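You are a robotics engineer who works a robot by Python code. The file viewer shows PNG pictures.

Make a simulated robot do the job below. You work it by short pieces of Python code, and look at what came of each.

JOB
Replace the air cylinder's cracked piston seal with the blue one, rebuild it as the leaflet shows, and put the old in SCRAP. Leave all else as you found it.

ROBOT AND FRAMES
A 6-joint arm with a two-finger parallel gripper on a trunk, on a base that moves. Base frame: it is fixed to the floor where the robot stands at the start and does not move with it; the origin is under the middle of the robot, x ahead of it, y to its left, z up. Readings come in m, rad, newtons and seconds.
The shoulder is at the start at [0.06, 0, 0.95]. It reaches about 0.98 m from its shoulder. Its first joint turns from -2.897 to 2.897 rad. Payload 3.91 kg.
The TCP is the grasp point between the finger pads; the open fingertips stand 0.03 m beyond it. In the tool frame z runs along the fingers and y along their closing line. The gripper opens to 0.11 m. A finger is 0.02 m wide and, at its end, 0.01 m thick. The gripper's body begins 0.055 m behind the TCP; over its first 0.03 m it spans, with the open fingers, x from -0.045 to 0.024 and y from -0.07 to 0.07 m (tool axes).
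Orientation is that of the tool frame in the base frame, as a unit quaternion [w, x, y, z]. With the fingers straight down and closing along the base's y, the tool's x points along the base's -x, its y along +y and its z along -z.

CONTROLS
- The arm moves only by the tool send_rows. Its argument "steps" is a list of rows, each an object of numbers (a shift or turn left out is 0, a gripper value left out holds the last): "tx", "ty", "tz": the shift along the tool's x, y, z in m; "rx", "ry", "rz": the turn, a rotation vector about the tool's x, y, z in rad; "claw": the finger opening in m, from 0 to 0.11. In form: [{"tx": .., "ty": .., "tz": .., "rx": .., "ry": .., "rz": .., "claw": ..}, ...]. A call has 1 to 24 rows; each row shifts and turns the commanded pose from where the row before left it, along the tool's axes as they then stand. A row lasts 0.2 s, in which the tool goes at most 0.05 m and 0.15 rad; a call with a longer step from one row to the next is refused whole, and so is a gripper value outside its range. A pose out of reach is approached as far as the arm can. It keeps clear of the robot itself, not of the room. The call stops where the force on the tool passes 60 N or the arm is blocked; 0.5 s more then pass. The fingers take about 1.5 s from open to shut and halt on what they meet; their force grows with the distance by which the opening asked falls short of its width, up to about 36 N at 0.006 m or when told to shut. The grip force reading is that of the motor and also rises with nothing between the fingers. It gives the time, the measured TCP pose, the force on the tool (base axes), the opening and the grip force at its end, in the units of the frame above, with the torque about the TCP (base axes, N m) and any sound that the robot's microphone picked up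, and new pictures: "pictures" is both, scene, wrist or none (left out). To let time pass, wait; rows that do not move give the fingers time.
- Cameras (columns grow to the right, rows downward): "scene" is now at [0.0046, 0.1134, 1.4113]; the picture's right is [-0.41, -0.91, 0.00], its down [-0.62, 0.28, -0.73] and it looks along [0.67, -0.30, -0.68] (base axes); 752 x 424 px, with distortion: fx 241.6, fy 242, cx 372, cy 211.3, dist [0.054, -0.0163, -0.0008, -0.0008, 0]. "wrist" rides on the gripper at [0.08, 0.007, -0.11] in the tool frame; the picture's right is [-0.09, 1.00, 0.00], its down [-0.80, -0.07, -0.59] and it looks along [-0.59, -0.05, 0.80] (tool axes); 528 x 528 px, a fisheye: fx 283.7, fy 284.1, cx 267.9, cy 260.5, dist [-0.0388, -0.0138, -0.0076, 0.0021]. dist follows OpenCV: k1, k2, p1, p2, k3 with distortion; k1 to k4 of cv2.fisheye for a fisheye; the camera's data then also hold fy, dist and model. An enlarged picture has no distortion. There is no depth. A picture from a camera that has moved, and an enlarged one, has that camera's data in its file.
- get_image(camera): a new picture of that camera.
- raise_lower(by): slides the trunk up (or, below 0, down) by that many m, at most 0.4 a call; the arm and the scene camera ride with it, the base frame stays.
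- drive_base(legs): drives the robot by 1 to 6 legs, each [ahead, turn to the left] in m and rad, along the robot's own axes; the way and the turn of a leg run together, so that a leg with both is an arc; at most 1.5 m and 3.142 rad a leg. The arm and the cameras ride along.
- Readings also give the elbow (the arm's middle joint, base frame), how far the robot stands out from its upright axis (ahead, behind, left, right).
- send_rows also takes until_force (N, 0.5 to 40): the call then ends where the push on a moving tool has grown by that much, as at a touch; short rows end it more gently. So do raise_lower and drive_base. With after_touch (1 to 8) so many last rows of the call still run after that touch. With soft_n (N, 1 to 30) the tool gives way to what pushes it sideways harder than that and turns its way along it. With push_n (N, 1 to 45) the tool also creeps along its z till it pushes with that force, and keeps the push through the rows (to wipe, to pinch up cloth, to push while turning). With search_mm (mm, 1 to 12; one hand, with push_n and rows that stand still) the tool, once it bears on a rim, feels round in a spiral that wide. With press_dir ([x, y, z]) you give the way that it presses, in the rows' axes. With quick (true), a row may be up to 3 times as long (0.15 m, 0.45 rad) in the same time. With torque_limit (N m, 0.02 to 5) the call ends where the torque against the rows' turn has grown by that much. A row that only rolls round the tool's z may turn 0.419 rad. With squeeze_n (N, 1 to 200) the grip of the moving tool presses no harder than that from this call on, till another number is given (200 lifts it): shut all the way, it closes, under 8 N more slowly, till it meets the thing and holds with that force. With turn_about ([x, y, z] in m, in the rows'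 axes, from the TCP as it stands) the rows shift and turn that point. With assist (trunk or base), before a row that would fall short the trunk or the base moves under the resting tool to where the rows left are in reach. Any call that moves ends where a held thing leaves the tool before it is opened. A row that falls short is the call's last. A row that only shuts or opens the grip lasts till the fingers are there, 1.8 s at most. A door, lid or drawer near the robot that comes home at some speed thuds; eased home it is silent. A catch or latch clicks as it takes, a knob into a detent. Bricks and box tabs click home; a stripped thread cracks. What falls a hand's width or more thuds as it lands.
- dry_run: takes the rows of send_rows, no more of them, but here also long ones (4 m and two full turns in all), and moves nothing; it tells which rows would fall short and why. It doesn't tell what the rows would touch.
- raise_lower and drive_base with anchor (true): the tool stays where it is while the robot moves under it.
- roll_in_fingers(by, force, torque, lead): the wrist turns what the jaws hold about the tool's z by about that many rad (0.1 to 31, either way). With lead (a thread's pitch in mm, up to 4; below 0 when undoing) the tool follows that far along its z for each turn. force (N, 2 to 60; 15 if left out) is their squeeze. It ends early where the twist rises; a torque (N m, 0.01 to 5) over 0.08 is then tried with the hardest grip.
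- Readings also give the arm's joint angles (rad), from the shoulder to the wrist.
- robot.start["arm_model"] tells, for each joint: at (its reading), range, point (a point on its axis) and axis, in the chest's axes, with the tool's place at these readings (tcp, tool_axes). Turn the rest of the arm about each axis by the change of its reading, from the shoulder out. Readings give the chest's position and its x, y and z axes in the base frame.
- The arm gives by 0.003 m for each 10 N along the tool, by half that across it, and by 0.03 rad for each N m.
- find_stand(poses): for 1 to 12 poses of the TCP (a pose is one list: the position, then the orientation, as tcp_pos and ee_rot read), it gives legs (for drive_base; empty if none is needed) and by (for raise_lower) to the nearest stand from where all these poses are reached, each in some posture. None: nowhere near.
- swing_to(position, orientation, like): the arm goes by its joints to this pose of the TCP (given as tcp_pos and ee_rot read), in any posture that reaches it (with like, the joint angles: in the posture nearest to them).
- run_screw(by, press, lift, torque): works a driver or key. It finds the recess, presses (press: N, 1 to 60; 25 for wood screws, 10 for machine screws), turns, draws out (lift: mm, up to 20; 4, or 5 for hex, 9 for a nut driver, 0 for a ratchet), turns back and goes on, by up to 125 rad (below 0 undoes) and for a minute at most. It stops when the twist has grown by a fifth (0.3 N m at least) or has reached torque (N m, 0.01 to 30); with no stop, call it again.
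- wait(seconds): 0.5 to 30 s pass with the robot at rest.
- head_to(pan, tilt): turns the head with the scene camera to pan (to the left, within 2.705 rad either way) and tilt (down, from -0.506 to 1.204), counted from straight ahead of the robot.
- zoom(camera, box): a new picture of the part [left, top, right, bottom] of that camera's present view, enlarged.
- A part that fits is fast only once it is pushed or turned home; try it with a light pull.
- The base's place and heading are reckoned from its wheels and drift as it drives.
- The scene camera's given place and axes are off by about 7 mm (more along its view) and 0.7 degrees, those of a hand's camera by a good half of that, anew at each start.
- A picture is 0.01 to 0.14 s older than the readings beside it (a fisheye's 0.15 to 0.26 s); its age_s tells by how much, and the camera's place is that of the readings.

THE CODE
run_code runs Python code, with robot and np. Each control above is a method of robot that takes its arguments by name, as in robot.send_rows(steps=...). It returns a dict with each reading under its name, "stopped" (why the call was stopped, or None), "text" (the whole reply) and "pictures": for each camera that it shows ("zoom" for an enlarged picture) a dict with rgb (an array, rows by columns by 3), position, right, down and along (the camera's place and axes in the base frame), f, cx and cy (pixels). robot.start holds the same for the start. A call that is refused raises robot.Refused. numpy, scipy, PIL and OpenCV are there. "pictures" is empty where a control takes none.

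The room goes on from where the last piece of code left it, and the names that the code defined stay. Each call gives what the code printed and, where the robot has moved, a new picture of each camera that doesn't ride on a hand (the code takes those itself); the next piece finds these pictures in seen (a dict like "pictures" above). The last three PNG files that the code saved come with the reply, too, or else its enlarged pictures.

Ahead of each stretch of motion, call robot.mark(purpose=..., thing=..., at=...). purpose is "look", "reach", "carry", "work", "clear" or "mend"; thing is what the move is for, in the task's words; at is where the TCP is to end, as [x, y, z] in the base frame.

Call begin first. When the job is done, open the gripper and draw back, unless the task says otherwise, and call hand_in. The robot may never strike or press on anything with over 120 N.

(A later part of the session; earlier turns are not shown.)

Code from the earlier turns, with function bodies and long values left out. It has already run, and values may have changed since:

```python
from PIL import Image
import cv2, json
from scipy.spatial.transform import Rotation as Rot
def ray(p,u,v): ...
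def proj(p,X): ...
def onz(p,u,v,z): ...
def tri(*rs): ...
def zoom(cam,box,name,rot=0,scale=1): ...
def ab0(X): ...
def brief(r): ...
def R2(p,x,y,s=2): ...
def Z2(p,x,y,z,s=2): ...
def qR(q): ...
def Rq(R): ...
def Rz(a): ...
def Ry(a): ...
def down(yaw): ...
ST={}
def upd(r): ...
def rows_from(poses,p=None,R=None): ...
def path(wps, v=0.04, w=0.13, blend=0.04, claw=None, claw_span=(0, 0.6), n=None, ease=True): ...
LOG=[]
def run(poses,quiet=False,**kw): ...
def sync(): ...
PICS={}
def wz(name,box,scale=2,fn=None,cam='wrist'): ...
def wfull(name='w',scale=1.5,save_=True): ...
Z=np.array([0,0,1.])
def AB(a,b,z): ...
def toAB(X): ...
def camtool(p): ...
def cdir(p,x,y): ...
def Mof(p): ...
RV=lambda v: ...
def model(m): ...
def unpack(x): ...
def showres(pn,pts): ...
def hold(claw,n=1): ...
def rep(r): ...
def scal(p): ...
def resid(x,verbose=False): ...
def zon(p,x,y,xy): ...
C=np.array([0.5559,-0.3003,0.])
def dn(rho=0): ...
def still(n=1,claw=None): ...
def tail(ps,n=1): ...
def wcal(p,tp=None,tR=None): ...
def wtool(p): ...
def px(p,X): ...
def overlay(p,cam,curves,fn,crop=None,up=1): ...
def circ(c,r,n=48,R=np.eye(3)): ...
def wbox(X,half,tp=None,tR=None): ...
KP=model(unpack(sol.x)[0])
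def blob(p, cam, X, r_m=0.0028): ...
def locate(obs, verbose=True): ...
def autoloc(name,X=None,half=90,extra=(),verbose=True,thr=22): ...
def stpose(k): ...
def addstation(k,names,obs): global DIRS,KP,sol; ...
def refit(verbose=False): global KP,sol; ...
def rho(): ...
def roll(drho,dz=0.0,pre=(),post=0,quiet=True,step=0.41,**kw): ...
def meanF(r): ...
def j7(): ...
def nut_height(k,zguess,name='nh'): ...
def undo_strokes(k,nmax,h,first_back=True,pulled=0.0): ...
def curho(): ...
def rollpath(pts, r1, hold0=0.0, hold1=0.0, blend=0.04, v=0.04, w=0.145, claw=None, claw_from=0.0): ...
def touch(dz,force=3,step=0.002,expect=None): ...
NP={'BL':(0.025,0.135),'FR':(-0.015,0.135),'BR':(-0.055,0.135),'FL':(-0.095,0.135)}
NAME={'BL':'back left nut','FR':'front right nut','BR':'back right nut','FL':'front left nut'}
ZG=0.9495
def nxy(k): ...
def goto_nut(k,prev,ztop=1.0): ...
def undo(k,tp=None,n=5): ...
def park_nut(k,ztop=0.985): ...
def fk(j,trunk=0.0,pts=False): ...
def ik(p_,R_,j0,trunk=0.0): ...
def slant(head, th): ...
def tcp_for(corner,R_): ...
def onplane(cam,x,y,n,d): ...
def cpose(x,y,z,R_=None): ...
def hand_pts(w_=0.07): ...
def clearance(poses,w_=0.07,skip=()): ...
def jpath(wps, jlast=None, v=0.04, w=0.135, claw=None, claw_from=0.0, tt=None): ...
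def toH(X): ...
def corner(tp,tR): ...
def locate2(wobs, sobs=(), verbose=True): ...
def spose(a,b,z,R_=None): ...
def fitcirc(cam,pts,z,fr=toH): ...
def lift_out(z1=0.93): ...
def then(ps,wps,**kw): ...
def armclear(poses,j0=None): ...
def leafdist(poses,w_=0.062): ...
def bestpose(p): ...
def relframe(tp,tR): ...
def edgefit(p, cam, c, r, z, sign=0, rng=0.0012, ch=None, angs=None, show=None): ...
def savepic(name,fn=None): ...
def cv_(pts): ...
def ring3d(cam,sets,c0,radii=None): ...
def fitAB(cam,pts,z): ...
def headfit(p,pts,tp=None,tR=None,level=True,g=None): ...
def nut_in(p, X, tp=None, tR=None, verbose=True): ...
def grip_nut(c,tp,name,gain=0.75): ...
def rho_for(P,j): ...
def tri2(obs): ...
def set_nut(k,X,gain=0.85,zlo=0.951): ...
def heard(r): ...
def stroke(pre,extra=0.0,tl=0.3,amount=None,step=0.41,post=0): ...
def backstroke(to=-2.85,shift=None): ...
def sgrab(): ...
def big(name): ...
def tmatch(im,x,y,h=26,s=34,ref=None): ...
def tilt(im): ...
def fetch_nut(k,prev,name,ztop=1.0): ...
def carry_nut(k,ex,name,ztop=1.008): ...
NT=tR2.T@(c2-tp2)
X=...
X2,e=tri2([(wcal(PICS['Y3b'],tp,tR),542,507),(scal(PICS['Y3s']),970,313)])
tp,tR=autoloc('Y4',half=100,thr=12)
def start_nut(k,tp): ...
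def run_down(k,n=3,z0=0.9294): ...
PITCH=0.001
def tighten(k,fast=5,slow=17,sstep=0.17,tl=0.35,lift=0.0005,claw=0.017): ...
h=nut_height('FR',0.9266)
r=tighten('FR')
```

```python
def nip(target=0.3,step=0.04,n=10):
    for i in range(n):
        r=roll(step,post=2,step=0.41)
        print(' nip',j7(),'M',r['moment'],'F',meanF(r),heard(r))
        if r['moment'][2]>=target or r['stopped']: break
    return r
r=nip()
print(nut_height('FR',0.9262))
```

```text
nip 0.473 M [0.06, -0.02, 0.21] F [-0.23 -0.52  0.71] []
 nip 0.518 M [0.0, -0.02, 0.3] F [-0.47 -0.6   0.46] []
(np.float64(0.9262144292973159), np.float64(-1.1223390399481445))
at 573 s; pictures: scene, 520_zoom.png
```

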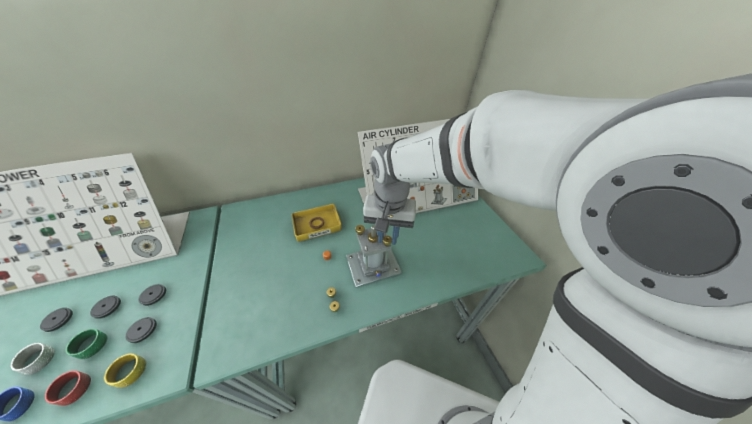

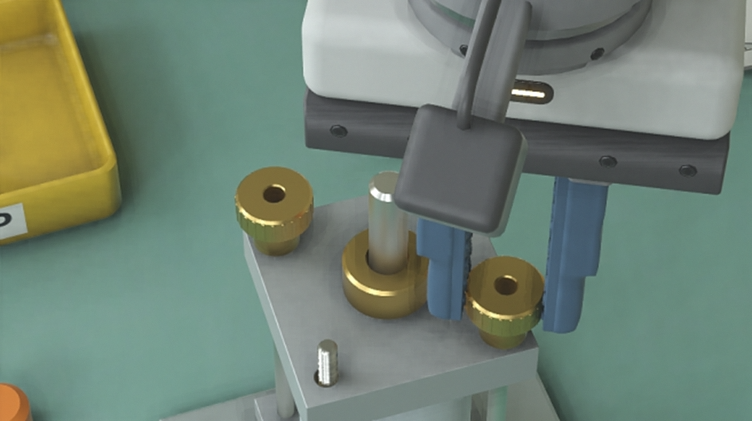

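```python
r=nip(target=0.36,step=0.05,n=2)
c,tp,tR=fetch_nut('BR','FR','Z1',ztop=1.003)
```

```text
nip 0.565 M [0.02, 0.04, 0.19] F [-0.56 -0.86  0.53] []
 nip 0.618 M [0.0, 0.02, 0.22] F [ 0.1  -0.13  0.73] []
11 {'rod': (0.0037, 0), 'tieFL': (0.03, 0), 'tieFR': (0.0185, 0), 'tieBR': (0.035, 0), 'nutFR': (0.0237, 10), 'nutBR': (0.0117, 10), 'nutFL': (0.0237, 10), 'table': (0.033, 10)}
Traceback (most recent call last):
  File "code141", line 2, in <module>
    c,tp,tR=fetch_nut('BR','FR','Z1',ztop=1.003)
            ~~~~~~~~~^^^^^^^^^^^^^^^^^^^^^^^^^^^
  File "code135", line 10, in fetch_nut
    assert min(v[0] for kk,v in cl.items() if not kk.startswith('nut'))>0.004
           ^^^^^^^^^^^^^^^^^^^^^^^^^^^^^^^^^^^^^^^^^^^^^^^^^^^^^^^^^^^^^^^^^^
AssertionError
at 575 s; pictures: scene
```

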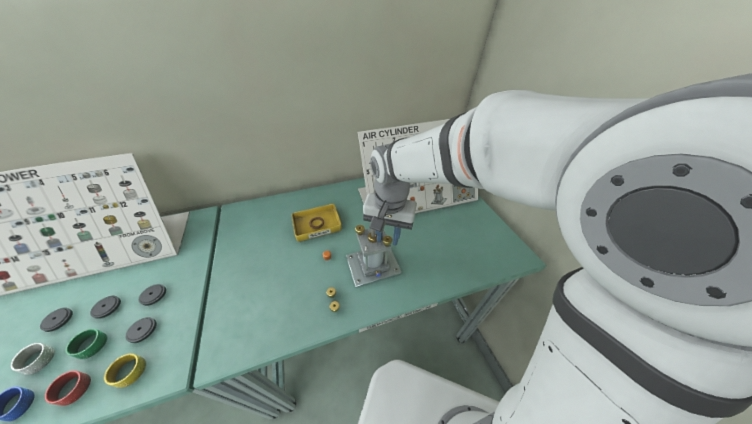

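```python
wz('Y7s',[350,215,400,265],2,cam='scene')
a=big('Y6s')[330:540,860:1070]; b=big('Y7s')[330:540,860:1070]
Image.fromarray(cv2.resize(np.vstack([a[90:190],b[90:190]]),None,fx=5,fy=5,interpolation=cv2.INTER_CUBIC)).save('cmp.png')
print(ST['w'],j7(),nut_height('FR',0.9262))
```

```text
0.0299 0.62 (np.float64(0.9262184392489892), np.float64(-0.8487268918789255))
at 575 s; pictures: Y7s.png, cmp.png
```

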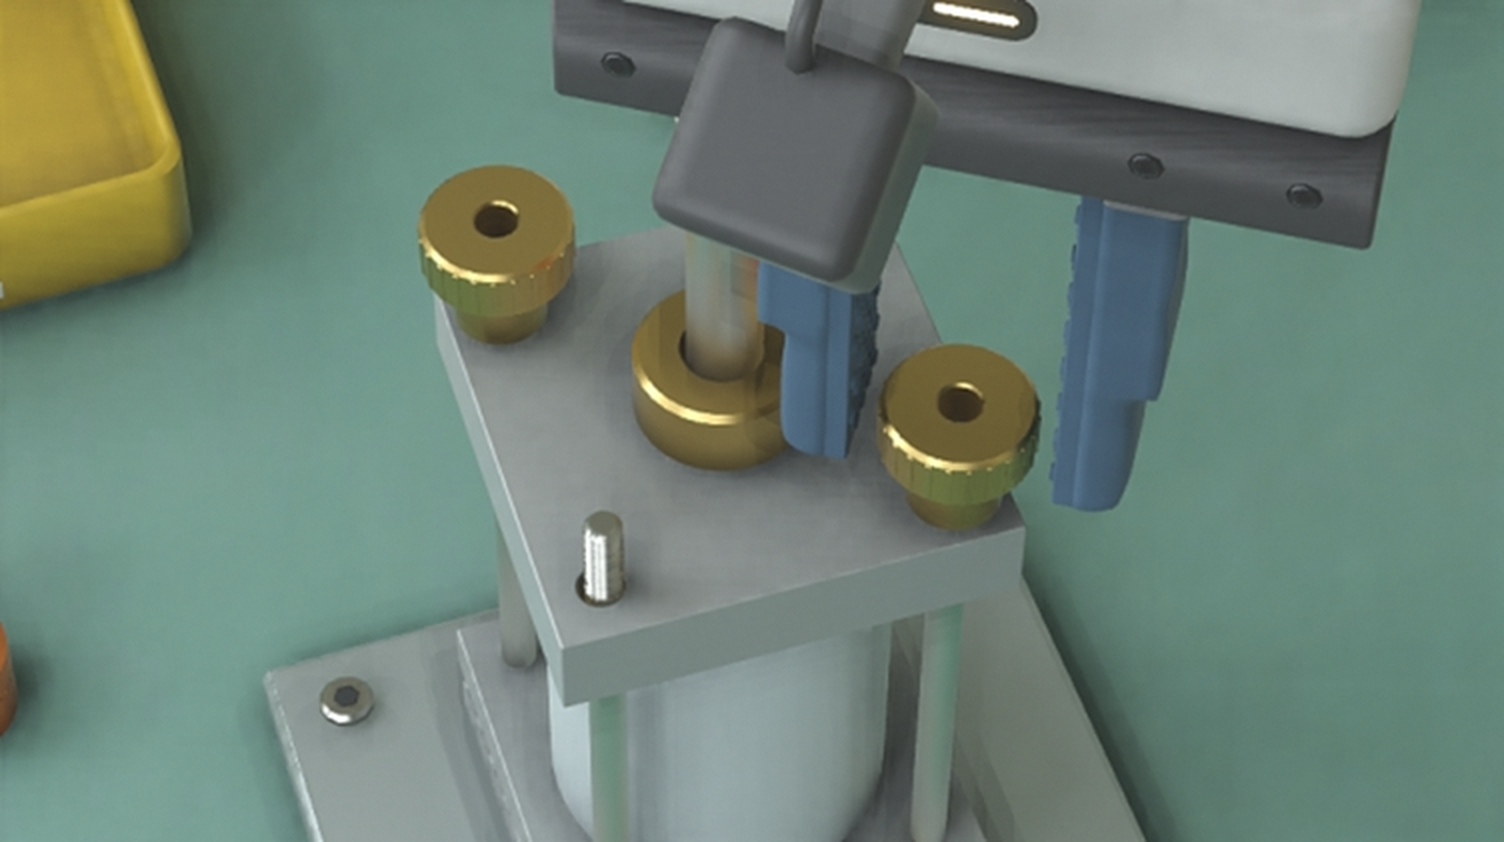

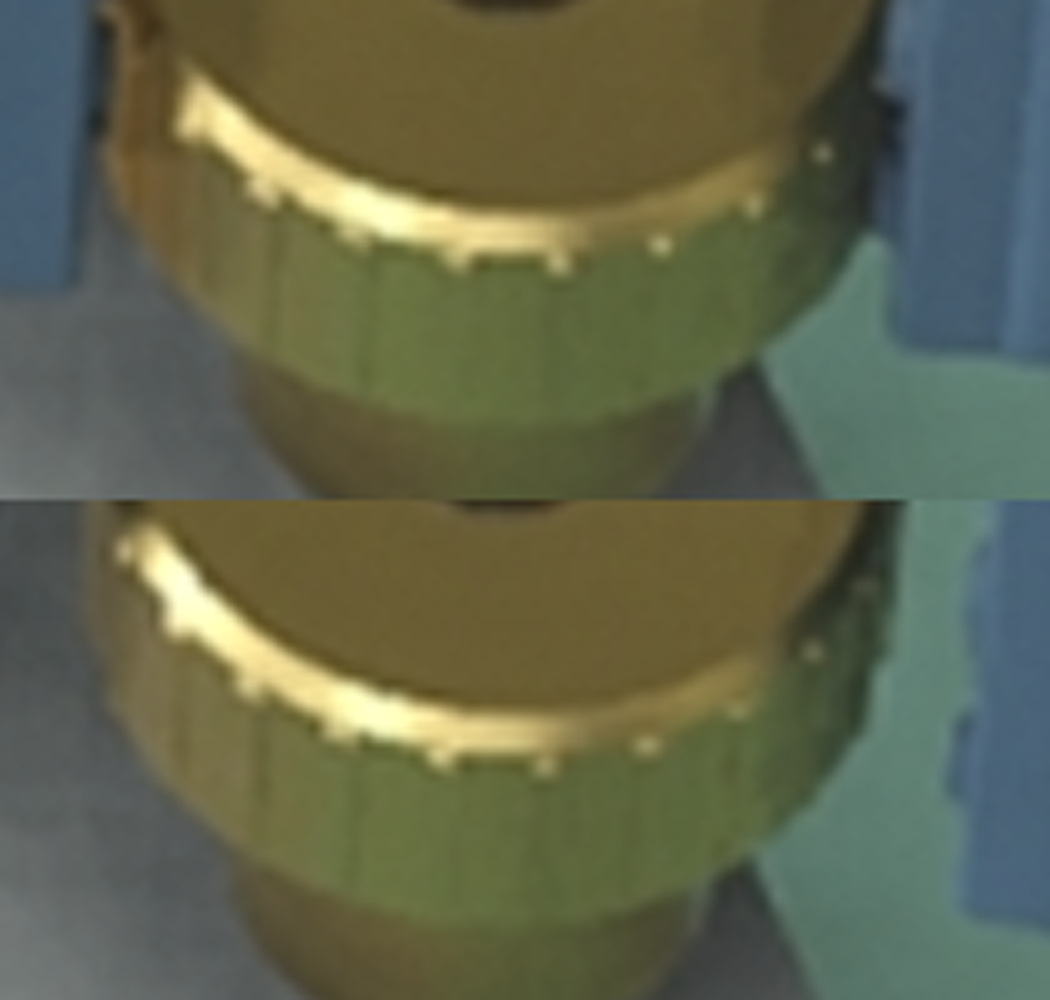

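```python
def fetch_nut(k,prev,name,ztop=1.003,release=True):
    if release:
        robot.mark(purpose='clear',thing=NAME[prev],at=list(ST['cp']+Z*0.04))
        r=run(hold(0.029,2),quiet=True); assert ST['w']>0.027
    a,b=NP[k]; robot.mark(purpose='reach',thing=NAME[k],at=list(AB(a,b,0.8243)))
    ST['cp']=(ST['cp']+ST['p'])/2; ST['cR']=ST['cR']@Rz(Rot.from_matrix(ST['cR'].T@ST['R']).as_rotvec()[2])
    p0=ST['cp'].copy()
    ps=rollpath([p0*[1,1,0]+Z*ztop,AB(a,b,ztop-0.01),AB(a,b,0.842)],0.0,hold0=0.025,hold1=0.03,blend=[0.016,0.05],w=0.149,claw=0.034,claw_from=0.5)
    cl=clearance(ps,0.03,skip=('barrel','head')); print(len(ps),cl,clearance(ps[2:],0.03,skip=('barrel','head')).get('rod'))
    assert min(v[0] for kk,v in cl.items() if not kk.startswith('nut'))>0.003
    r=run(tail(ps,3))
    p=wz(name,[200,160,340,300],2)
    return nut_in(p,AB(a,b,0.802))
c,tp,tR=fetch_nut('BR','FR','Z1',release=False)
```

```text
11 {'rod': (0.0033, 0), 'tieFL': (0.0298, 0), 'tieFR': (0.0181, 0), 'tieBR': (0.0352, 0), 'nutFR': (0.0237, 10), 'nutBR': (0.0117, 10), 'nutFL': (0.0237, 10), 'table': (0.033, 10)} (0.023, 0)
t 577.9 | stop None | AB [-0.0526  0.1353  0.841 ] err mm [ 2.4 -0.6 -1. ] mrad [-2. -2. -0.] | F [0.1, 0.7, -0.4] M [-0.02, 0.03, 0.01] | w 0.0337 ff 0.0 | j [-1.105, 0.347, 0.0, 2.124, -0.003, 0.668, 0.44] ['mean force: [-0.01, 0.11, -0.21]']
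blob [553.2 369.1  67. ] centre [-0.0546  0.1364  0.802 ] rim [-0.0545  0.1364  0.802 ] 0.00352 7e-05 outer [-0.0541  0.1362  0.8015] 0.0112 | hand [-0.0519  0.1349  0.8409] nut-hand (tool) mm [ 2.7   1.59 38.94]
at 578 s; pictures: scene, Z1.png
```

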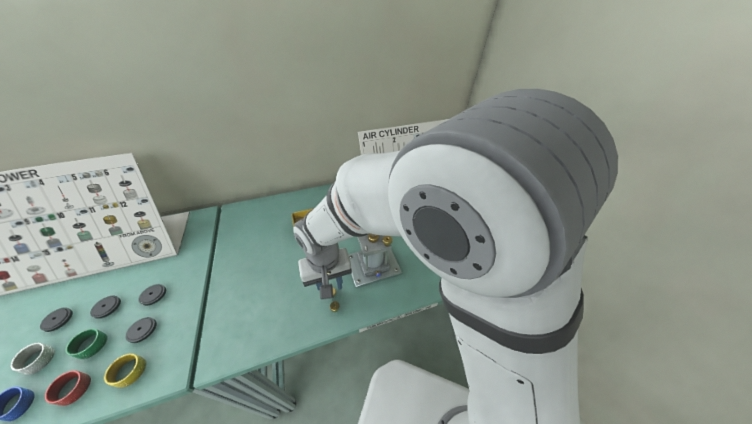

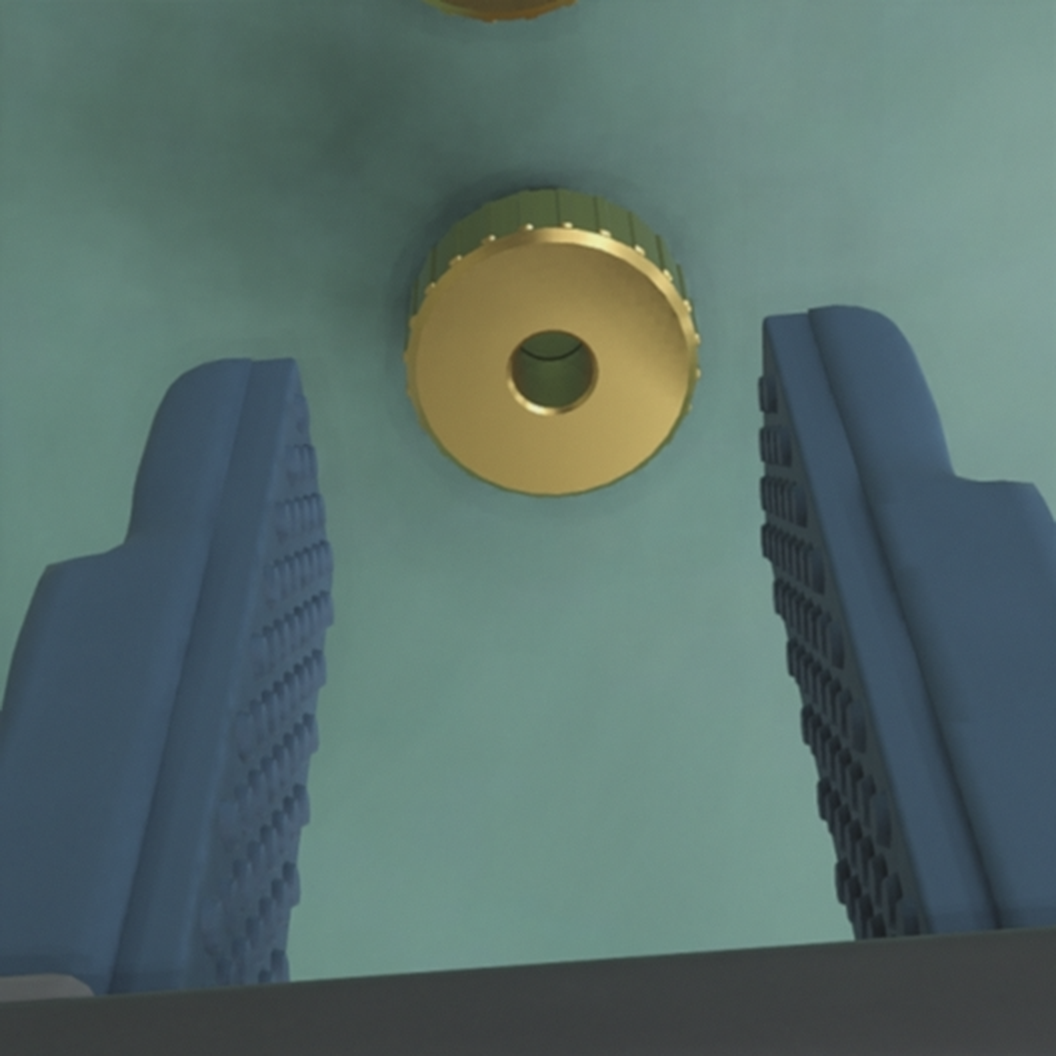

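```python
c2,tp2,tR2=grip_nut(c,tp,'Z2',gain=0.8)
NT=tR2.T@(c2-tp2); print(NT,'true-cmd',toAB(tp2)-toAB(ST['cp']))
ST['cp']=ST['cp']+(tp2-ST['cp'])*0.85
if abs(NT[0])<0.0012 and ST['w']>0.022:
    tp,tR=carry_nut('BR',NT[0],'Z3',ztop=1.012)
    X=tp+tR@NT; print('nut',toAB(X),'rod',toAB(KP['tBR']))
```

```text
t 580.1 | stop None | AB [-0.0556  0.1371  0.8247] err mm [ 1.5  0.3 -0.7] mrad [-2. -2. -0.] | F [-0.6, -0.1, 0.6] M [0.0, 0.01, 0.0] | w 0.0227 ff 20.1 | j [-1.11, 0.377, 0.0, 2.138, -0.003, 0.623, 0.445] ['mean force: [0.03, 0.07, 0.22]']
blob [539.4 487.4  60. ] centre [-0.0559  0.1366  0.802 ] rim [-0.0557  0.1365  0.802 ] 0.00374 3e-05 outer [-0.0555  0.1365  0.8015] 0.01127 | hand [-0.0553  0.1367  0.8247] nut-hand (tool) mm [ 0.45 -0.12 22.72]
[ 0.0005 -0.0001  0.0227] true-cmd [ 0.0016  0.0004 -0.0006]
23 {'rod': (0.0182, 22), 'tieFL': (0.0336, 0), 'tieBL': (0.0348, 22), 'tieBR': (0.0217, 22), 'nutFR': (0.021, 0), 'nutBR': (0.0064, 0), 'nutFL': (0.0201, 0), 'table': (0.0292, 0)} nut to rod 0.014
t 585.7 | stop None | AB [ 0.0286 -0.0269  0.9701] err mm [1.1 0.8 1.1] mrad [-4. -1. -7.] | F [-0.4, -1.1, -0.6] M [-0.02, -0.01, 0.01] | w 0.0227 ff 19.5 | j [-0.712, 0.248, 0.0, 1.85, -0.005, 1.04, -2.827] ['mean force: [-0.06, 0.18, -0.74]']
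screws [(816, 680), (267, 532), (719, 349)]
true AB [ 0.0298 -0.0273  0.9692] true-cmd mm (A,B,z) [1.93 0.64 0.17] rot [-5.1 -1.7 -6.5] | from reading [ 0.8 -0.8 -0.8 -0.6 -0.8  0.9] res [ 0.1 -0.6  0.7  0.3 -0.7 -0.4]
nut [ 0.0304 -0.0274  0.9465] rod [ 0.0283 -0.028   0.9206]
at 586 s; pictures: scene, Z3.png, Z3b.png, Z3s.png
```

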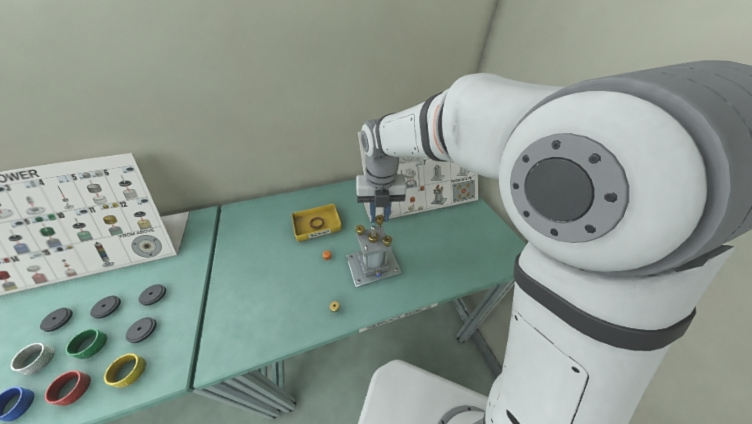

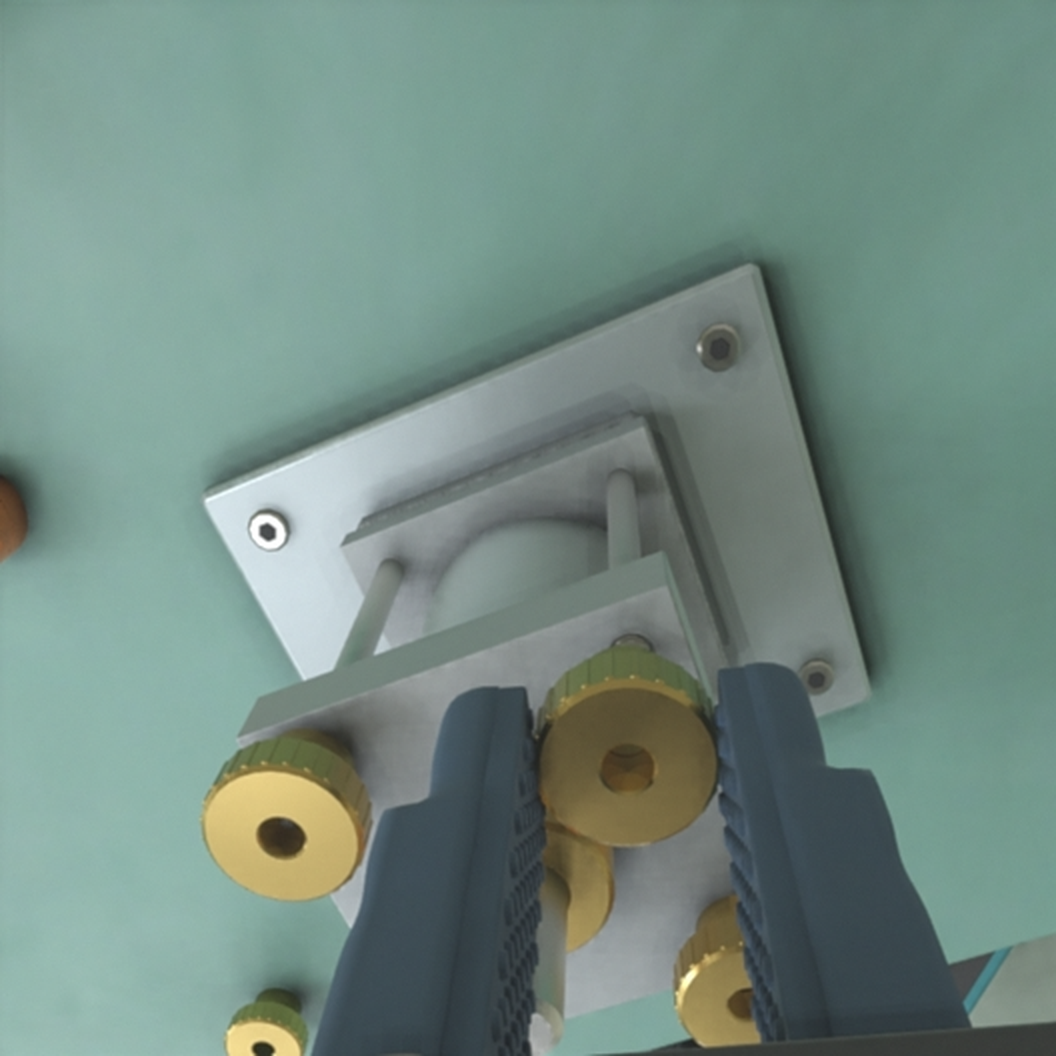

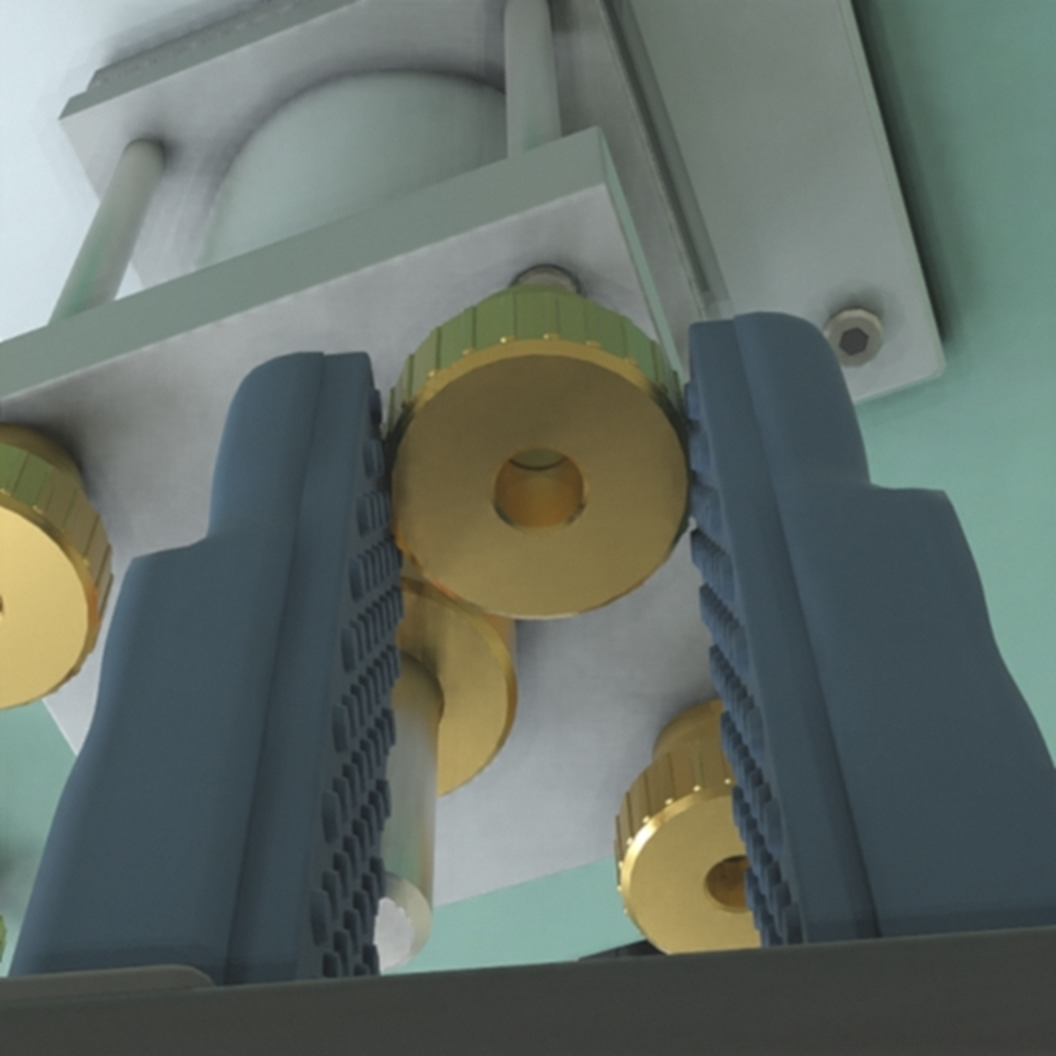

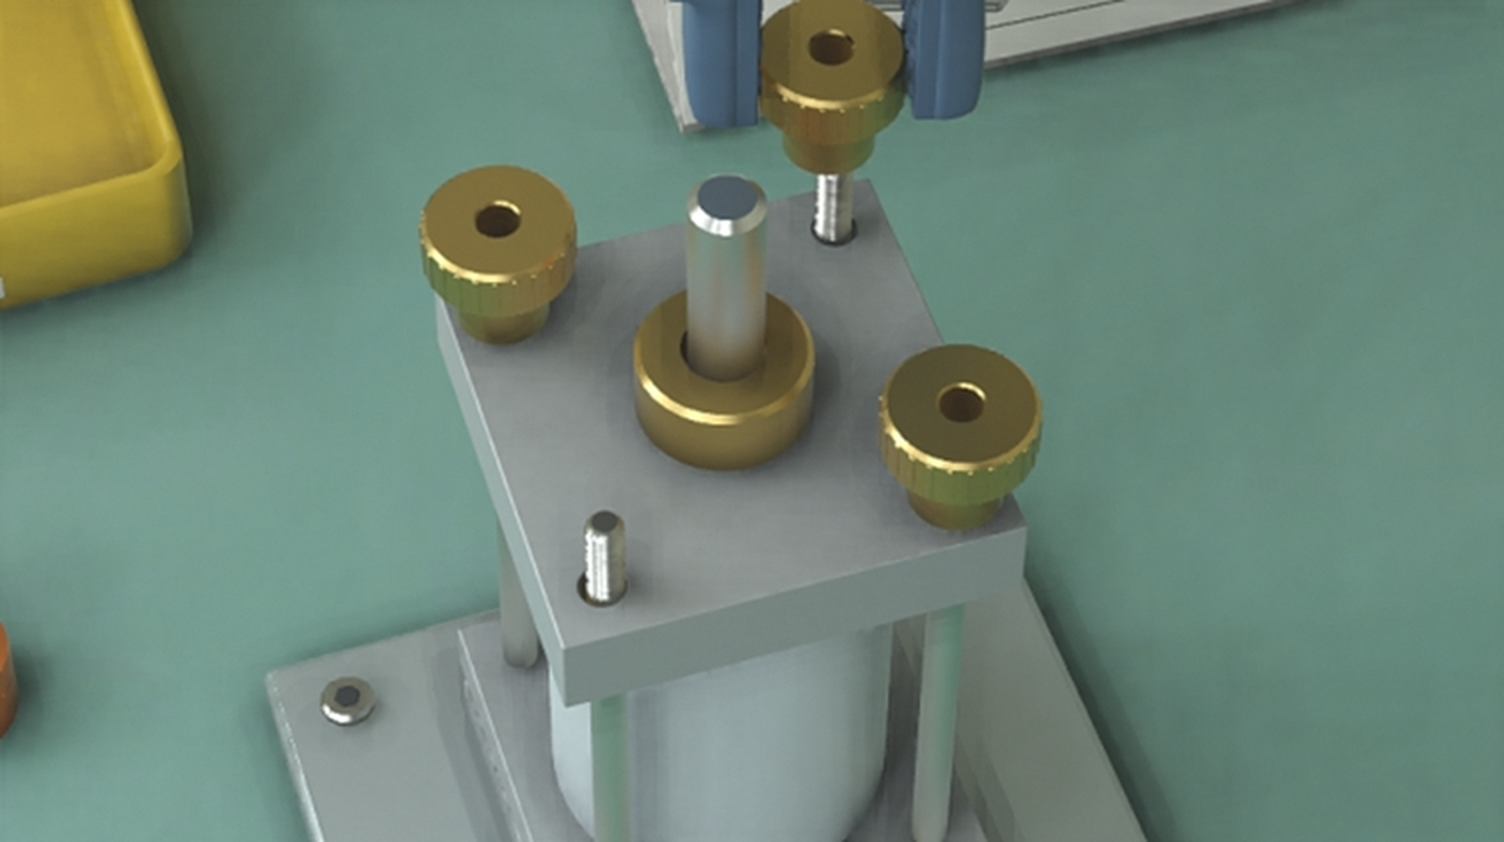

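```python
X2,e=tri2([(wcal(PICS['Z3b'],tp,tR),540,490),(scal(PICS['Z3s']),830,47)]); print(toAB(X2),e,tR.T@(X2-tp)*1000)
r=set_nut('BR',(X+X2)/2,gain=0.75,zlo=0.950)
tp,tR=autoloc('Z4',half=100,thr=12)
wz('Z4b',[200,160,340,300],2); wz('Z4s',[350,215,400,265],2,cam='scene')
h=nut_height('BR',0.931); print(h, toAB(tp+tR@NT))
```

```text
[ 0.0302 -0.0273  0.946 ] [0.16, 0.16] [ 0.2744 -0.2008 23.1277]
t 587.2 | stop stopped in row 5: the force on the tool changed by as much as was asked; the commanded pose now lies on the row's line, as far along as the tool got | AB [ 0.0266 -0.0276  0.966 ] err mm [ 0.4  0.8 16. ] mrad [-3. -1. -7.] | F [-0.1, 0.4, -1.5] M [-0.02, 0.01, -0.02] | w 0.0227 ff 19.9 | j [-0.71, 0.244, 0.0, 1.866, -0.003, 1.026, -2.829] ["stopped in row 5: the force on the tool changed by as much as was asked; the commanded pose now lies on the row's line, as far along as the tool got"]
screws [(818, 679), (260, 528), (719, 342)]
true AB [ 0.027  -0.0284  0.965 ] true-cmd mm (A,B,z) [ 0.6   0.06 14.99] rot [-4.  -1.9 -6.2] | from reading [ 0.7 -0.7 -0.8 -0.5 -0.6  1. ] res [ 0.2 -0.6  0.7  0.3 -0.7 -0.3]
(np.float64(0.9402986045063505), np.float64(2.8772764597591163)) [ 0.0276 -0.0285  0.9423]
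at 587 s; pictures: scene, Z4.png, Z4b.png, Z4s.png
```

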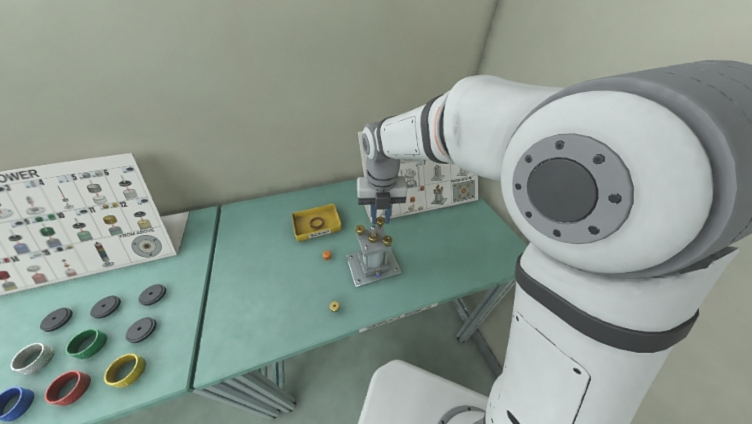

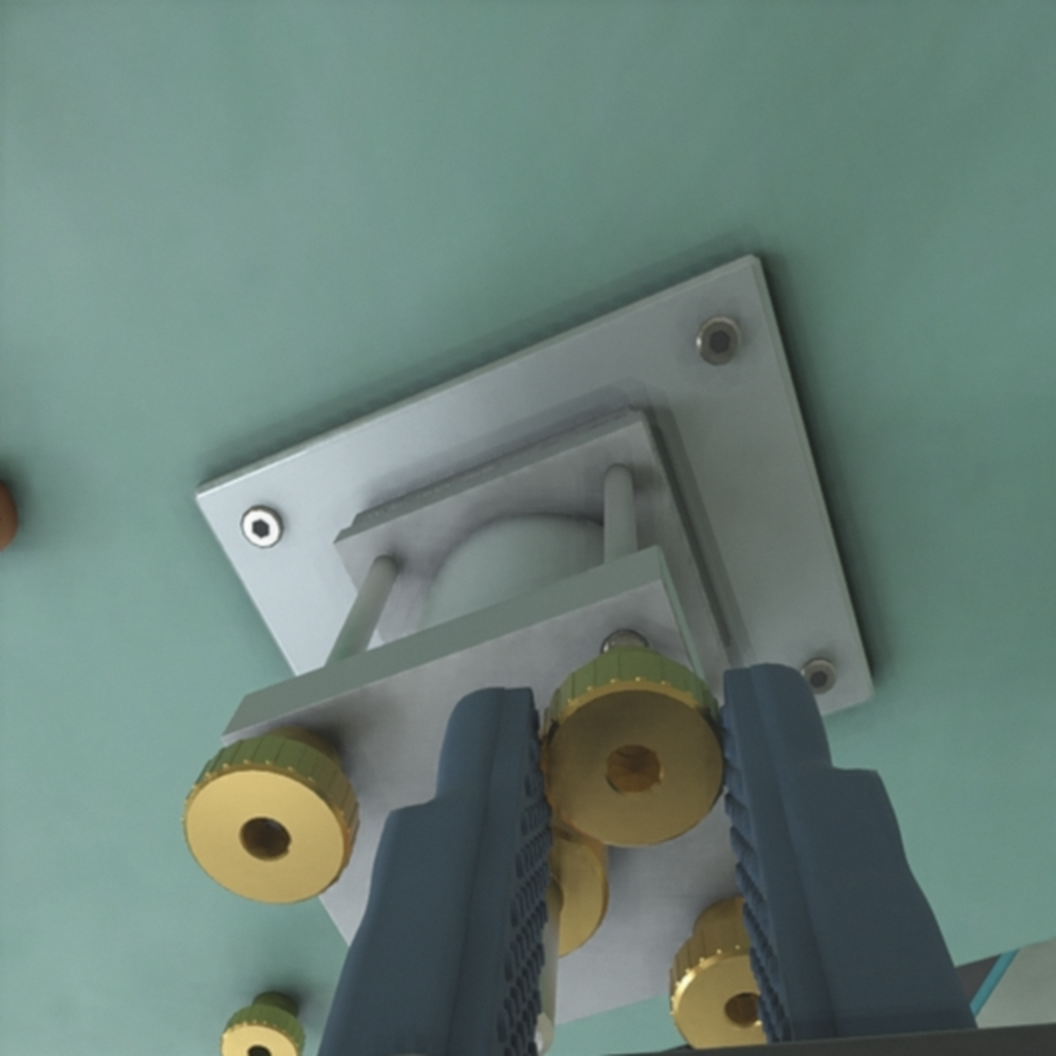

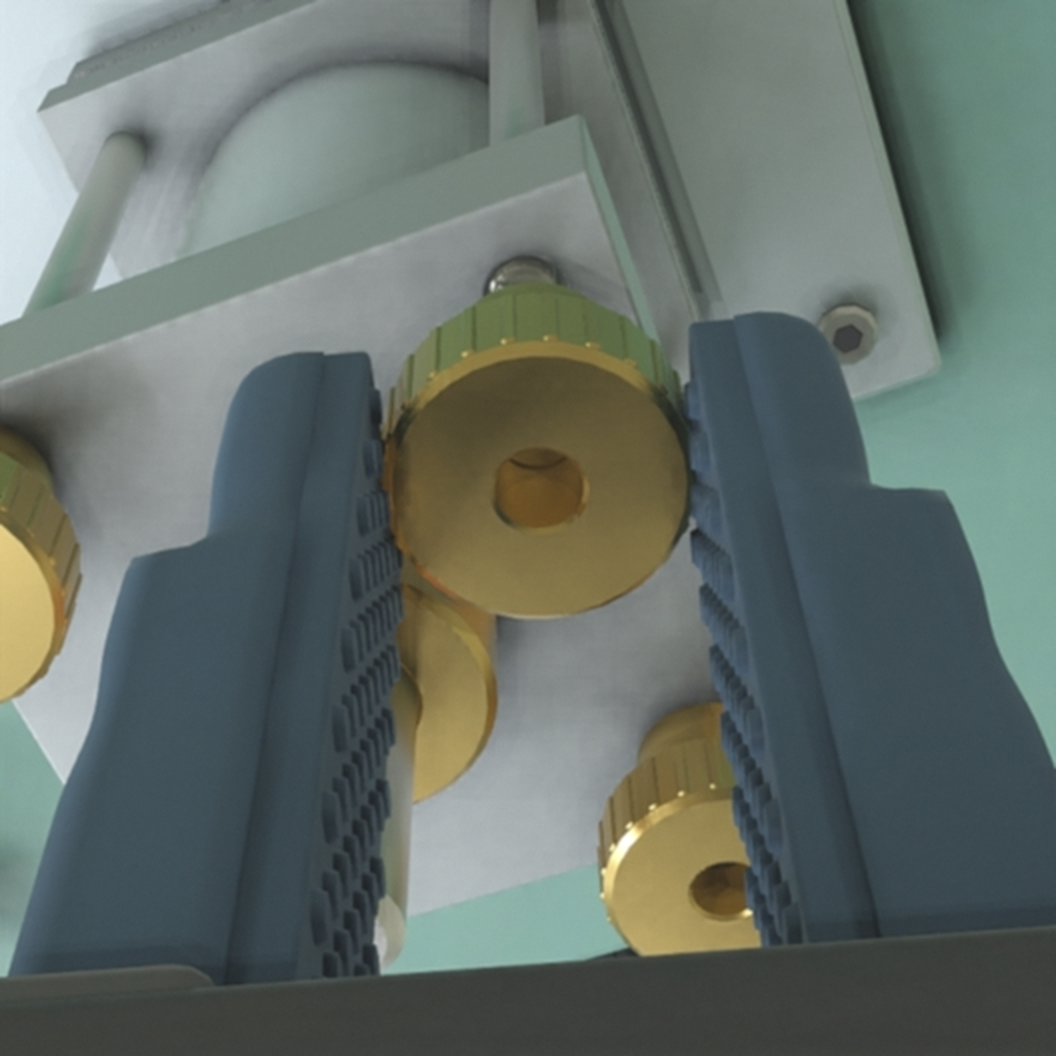

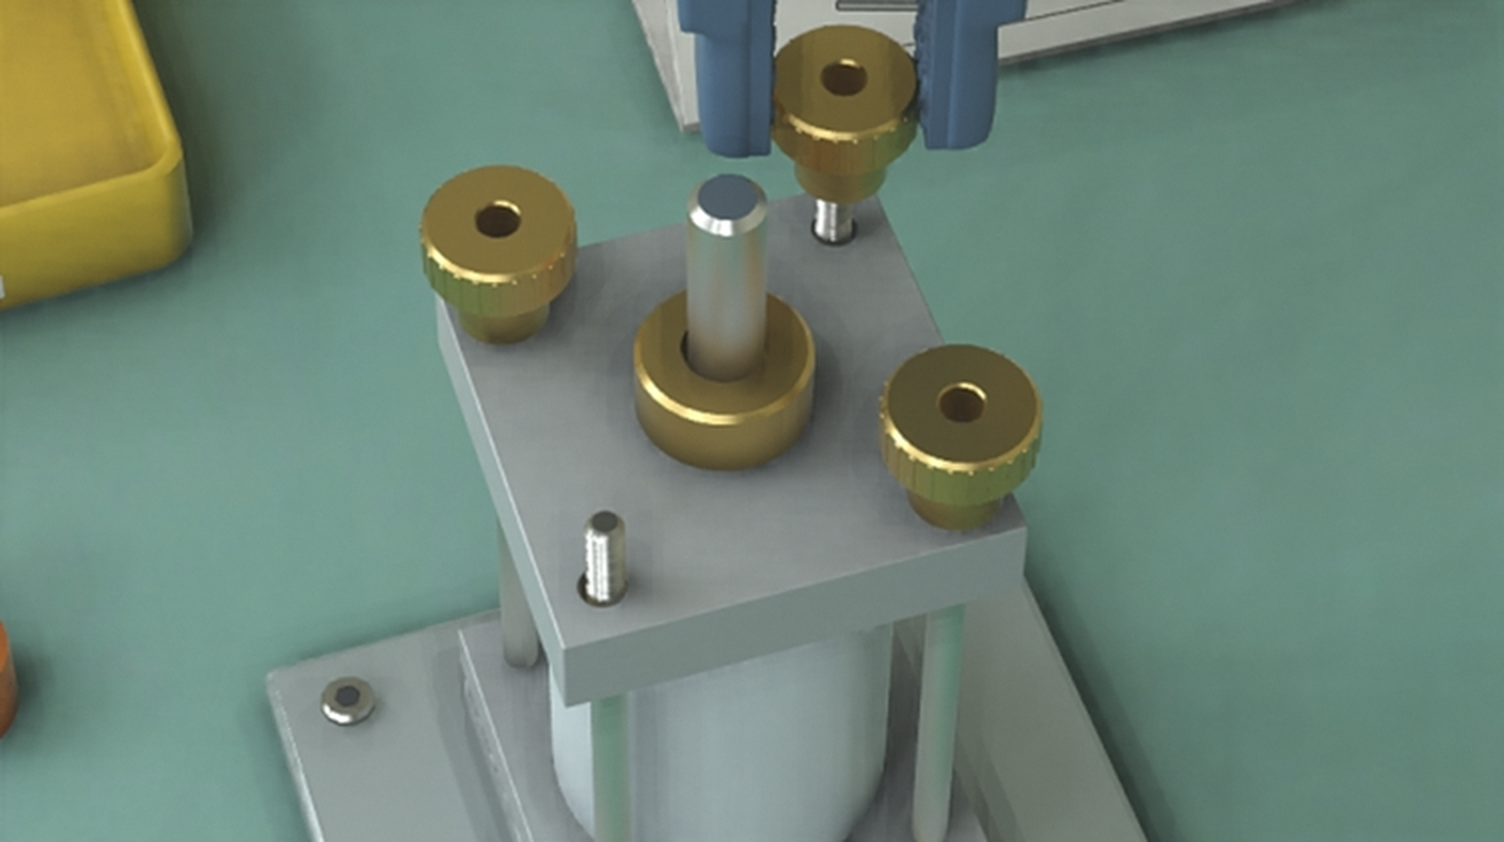

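```python
X2,e=tri2([(wcal(PICS['Z4b'],tp,tR),540,490),(scal(PICS['Z4s']),843,76)]); print(toAB(X2),e,tR.T@(X2-tp)*1000)
Xs=(X2+tp+tR@NT)/2+tR[:,2]*0.022; print('stem',toAB(Xs))
ST['cp']=ST['cp']*[1,1,0]+Z*(tp[2]+0.0002)
d=(KP['tBR']-Xs)*[1,1,0]; P=ST['cp']+d; print(toAB(C+d))
ps=[(P+Z*0.0003,ST['cR'].copy(),None)]+[(P*[1,1,0]+Z*z,ST['cR'].copy(),None) for z in np.arange(P[2]-0.001,0.950,-0.002)]
r=run(ps,until_force=4)
tp,tR=autoloc('Z5',half=100,thr=12)
wz('Z5b',[200,160,340,300],2); wz('Z5s',[350,215,400,265],2,cam='scene')
h=nut_height('BR',0.931); print(h, toAB(tp+tR@NT))
```

```text
[ 0.0274 -0.0284  0.9419] [0.09, 0.09] [ 0.3016 -0.1311 23.0668]
stem [ 0.0276 -0.0285  0.9201]
[0.0008 0.0005 0.    ]
t 589.5 | stop stopped in row 9: the force on the tool changed by as much as was asked; the commanded pose now lies on the row's line, as far along as the tool got | AB [ 0.0273 -0.0279  0.9548] err mm [0.1 0.1 4.6] mrad [-3. -1. -7.] | F [-0.7, 1.0, 0.3] M [0.02, -0.01, 0.0] | w 0.0227 ff 20.1 | j [-0.71, 0.258, 0.0, 1.878, -0.003, 1.002, -2.827] ["stopped in row 9: the force on the tool changed by as much as was asked; the commanded pose now lies on the row's line, as far along as the tool got"]
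screws [(829, 670), (249, 515), (727, 321)]
true AB [ 0.0279 -0.0281  0.9541] true-cmd mm (A,B,z) [ 0.67 -0.14  3.92] rot [-3.1 -1.6 -6.4] | from reading [ 0.6 -0.2 -0.3 -0.1 -0.5  0.9] res [ 0.4 -0.4  0.2  0.4 -0.6 -0.3]
(np.float64(0.9306265802740095), np.float64(-0.3577249064222201)) [ 0.0284 -0.0282  0.9314]
at 589 s; pictures: scene, Z5.png, Z5b.png, Z5s.png
```

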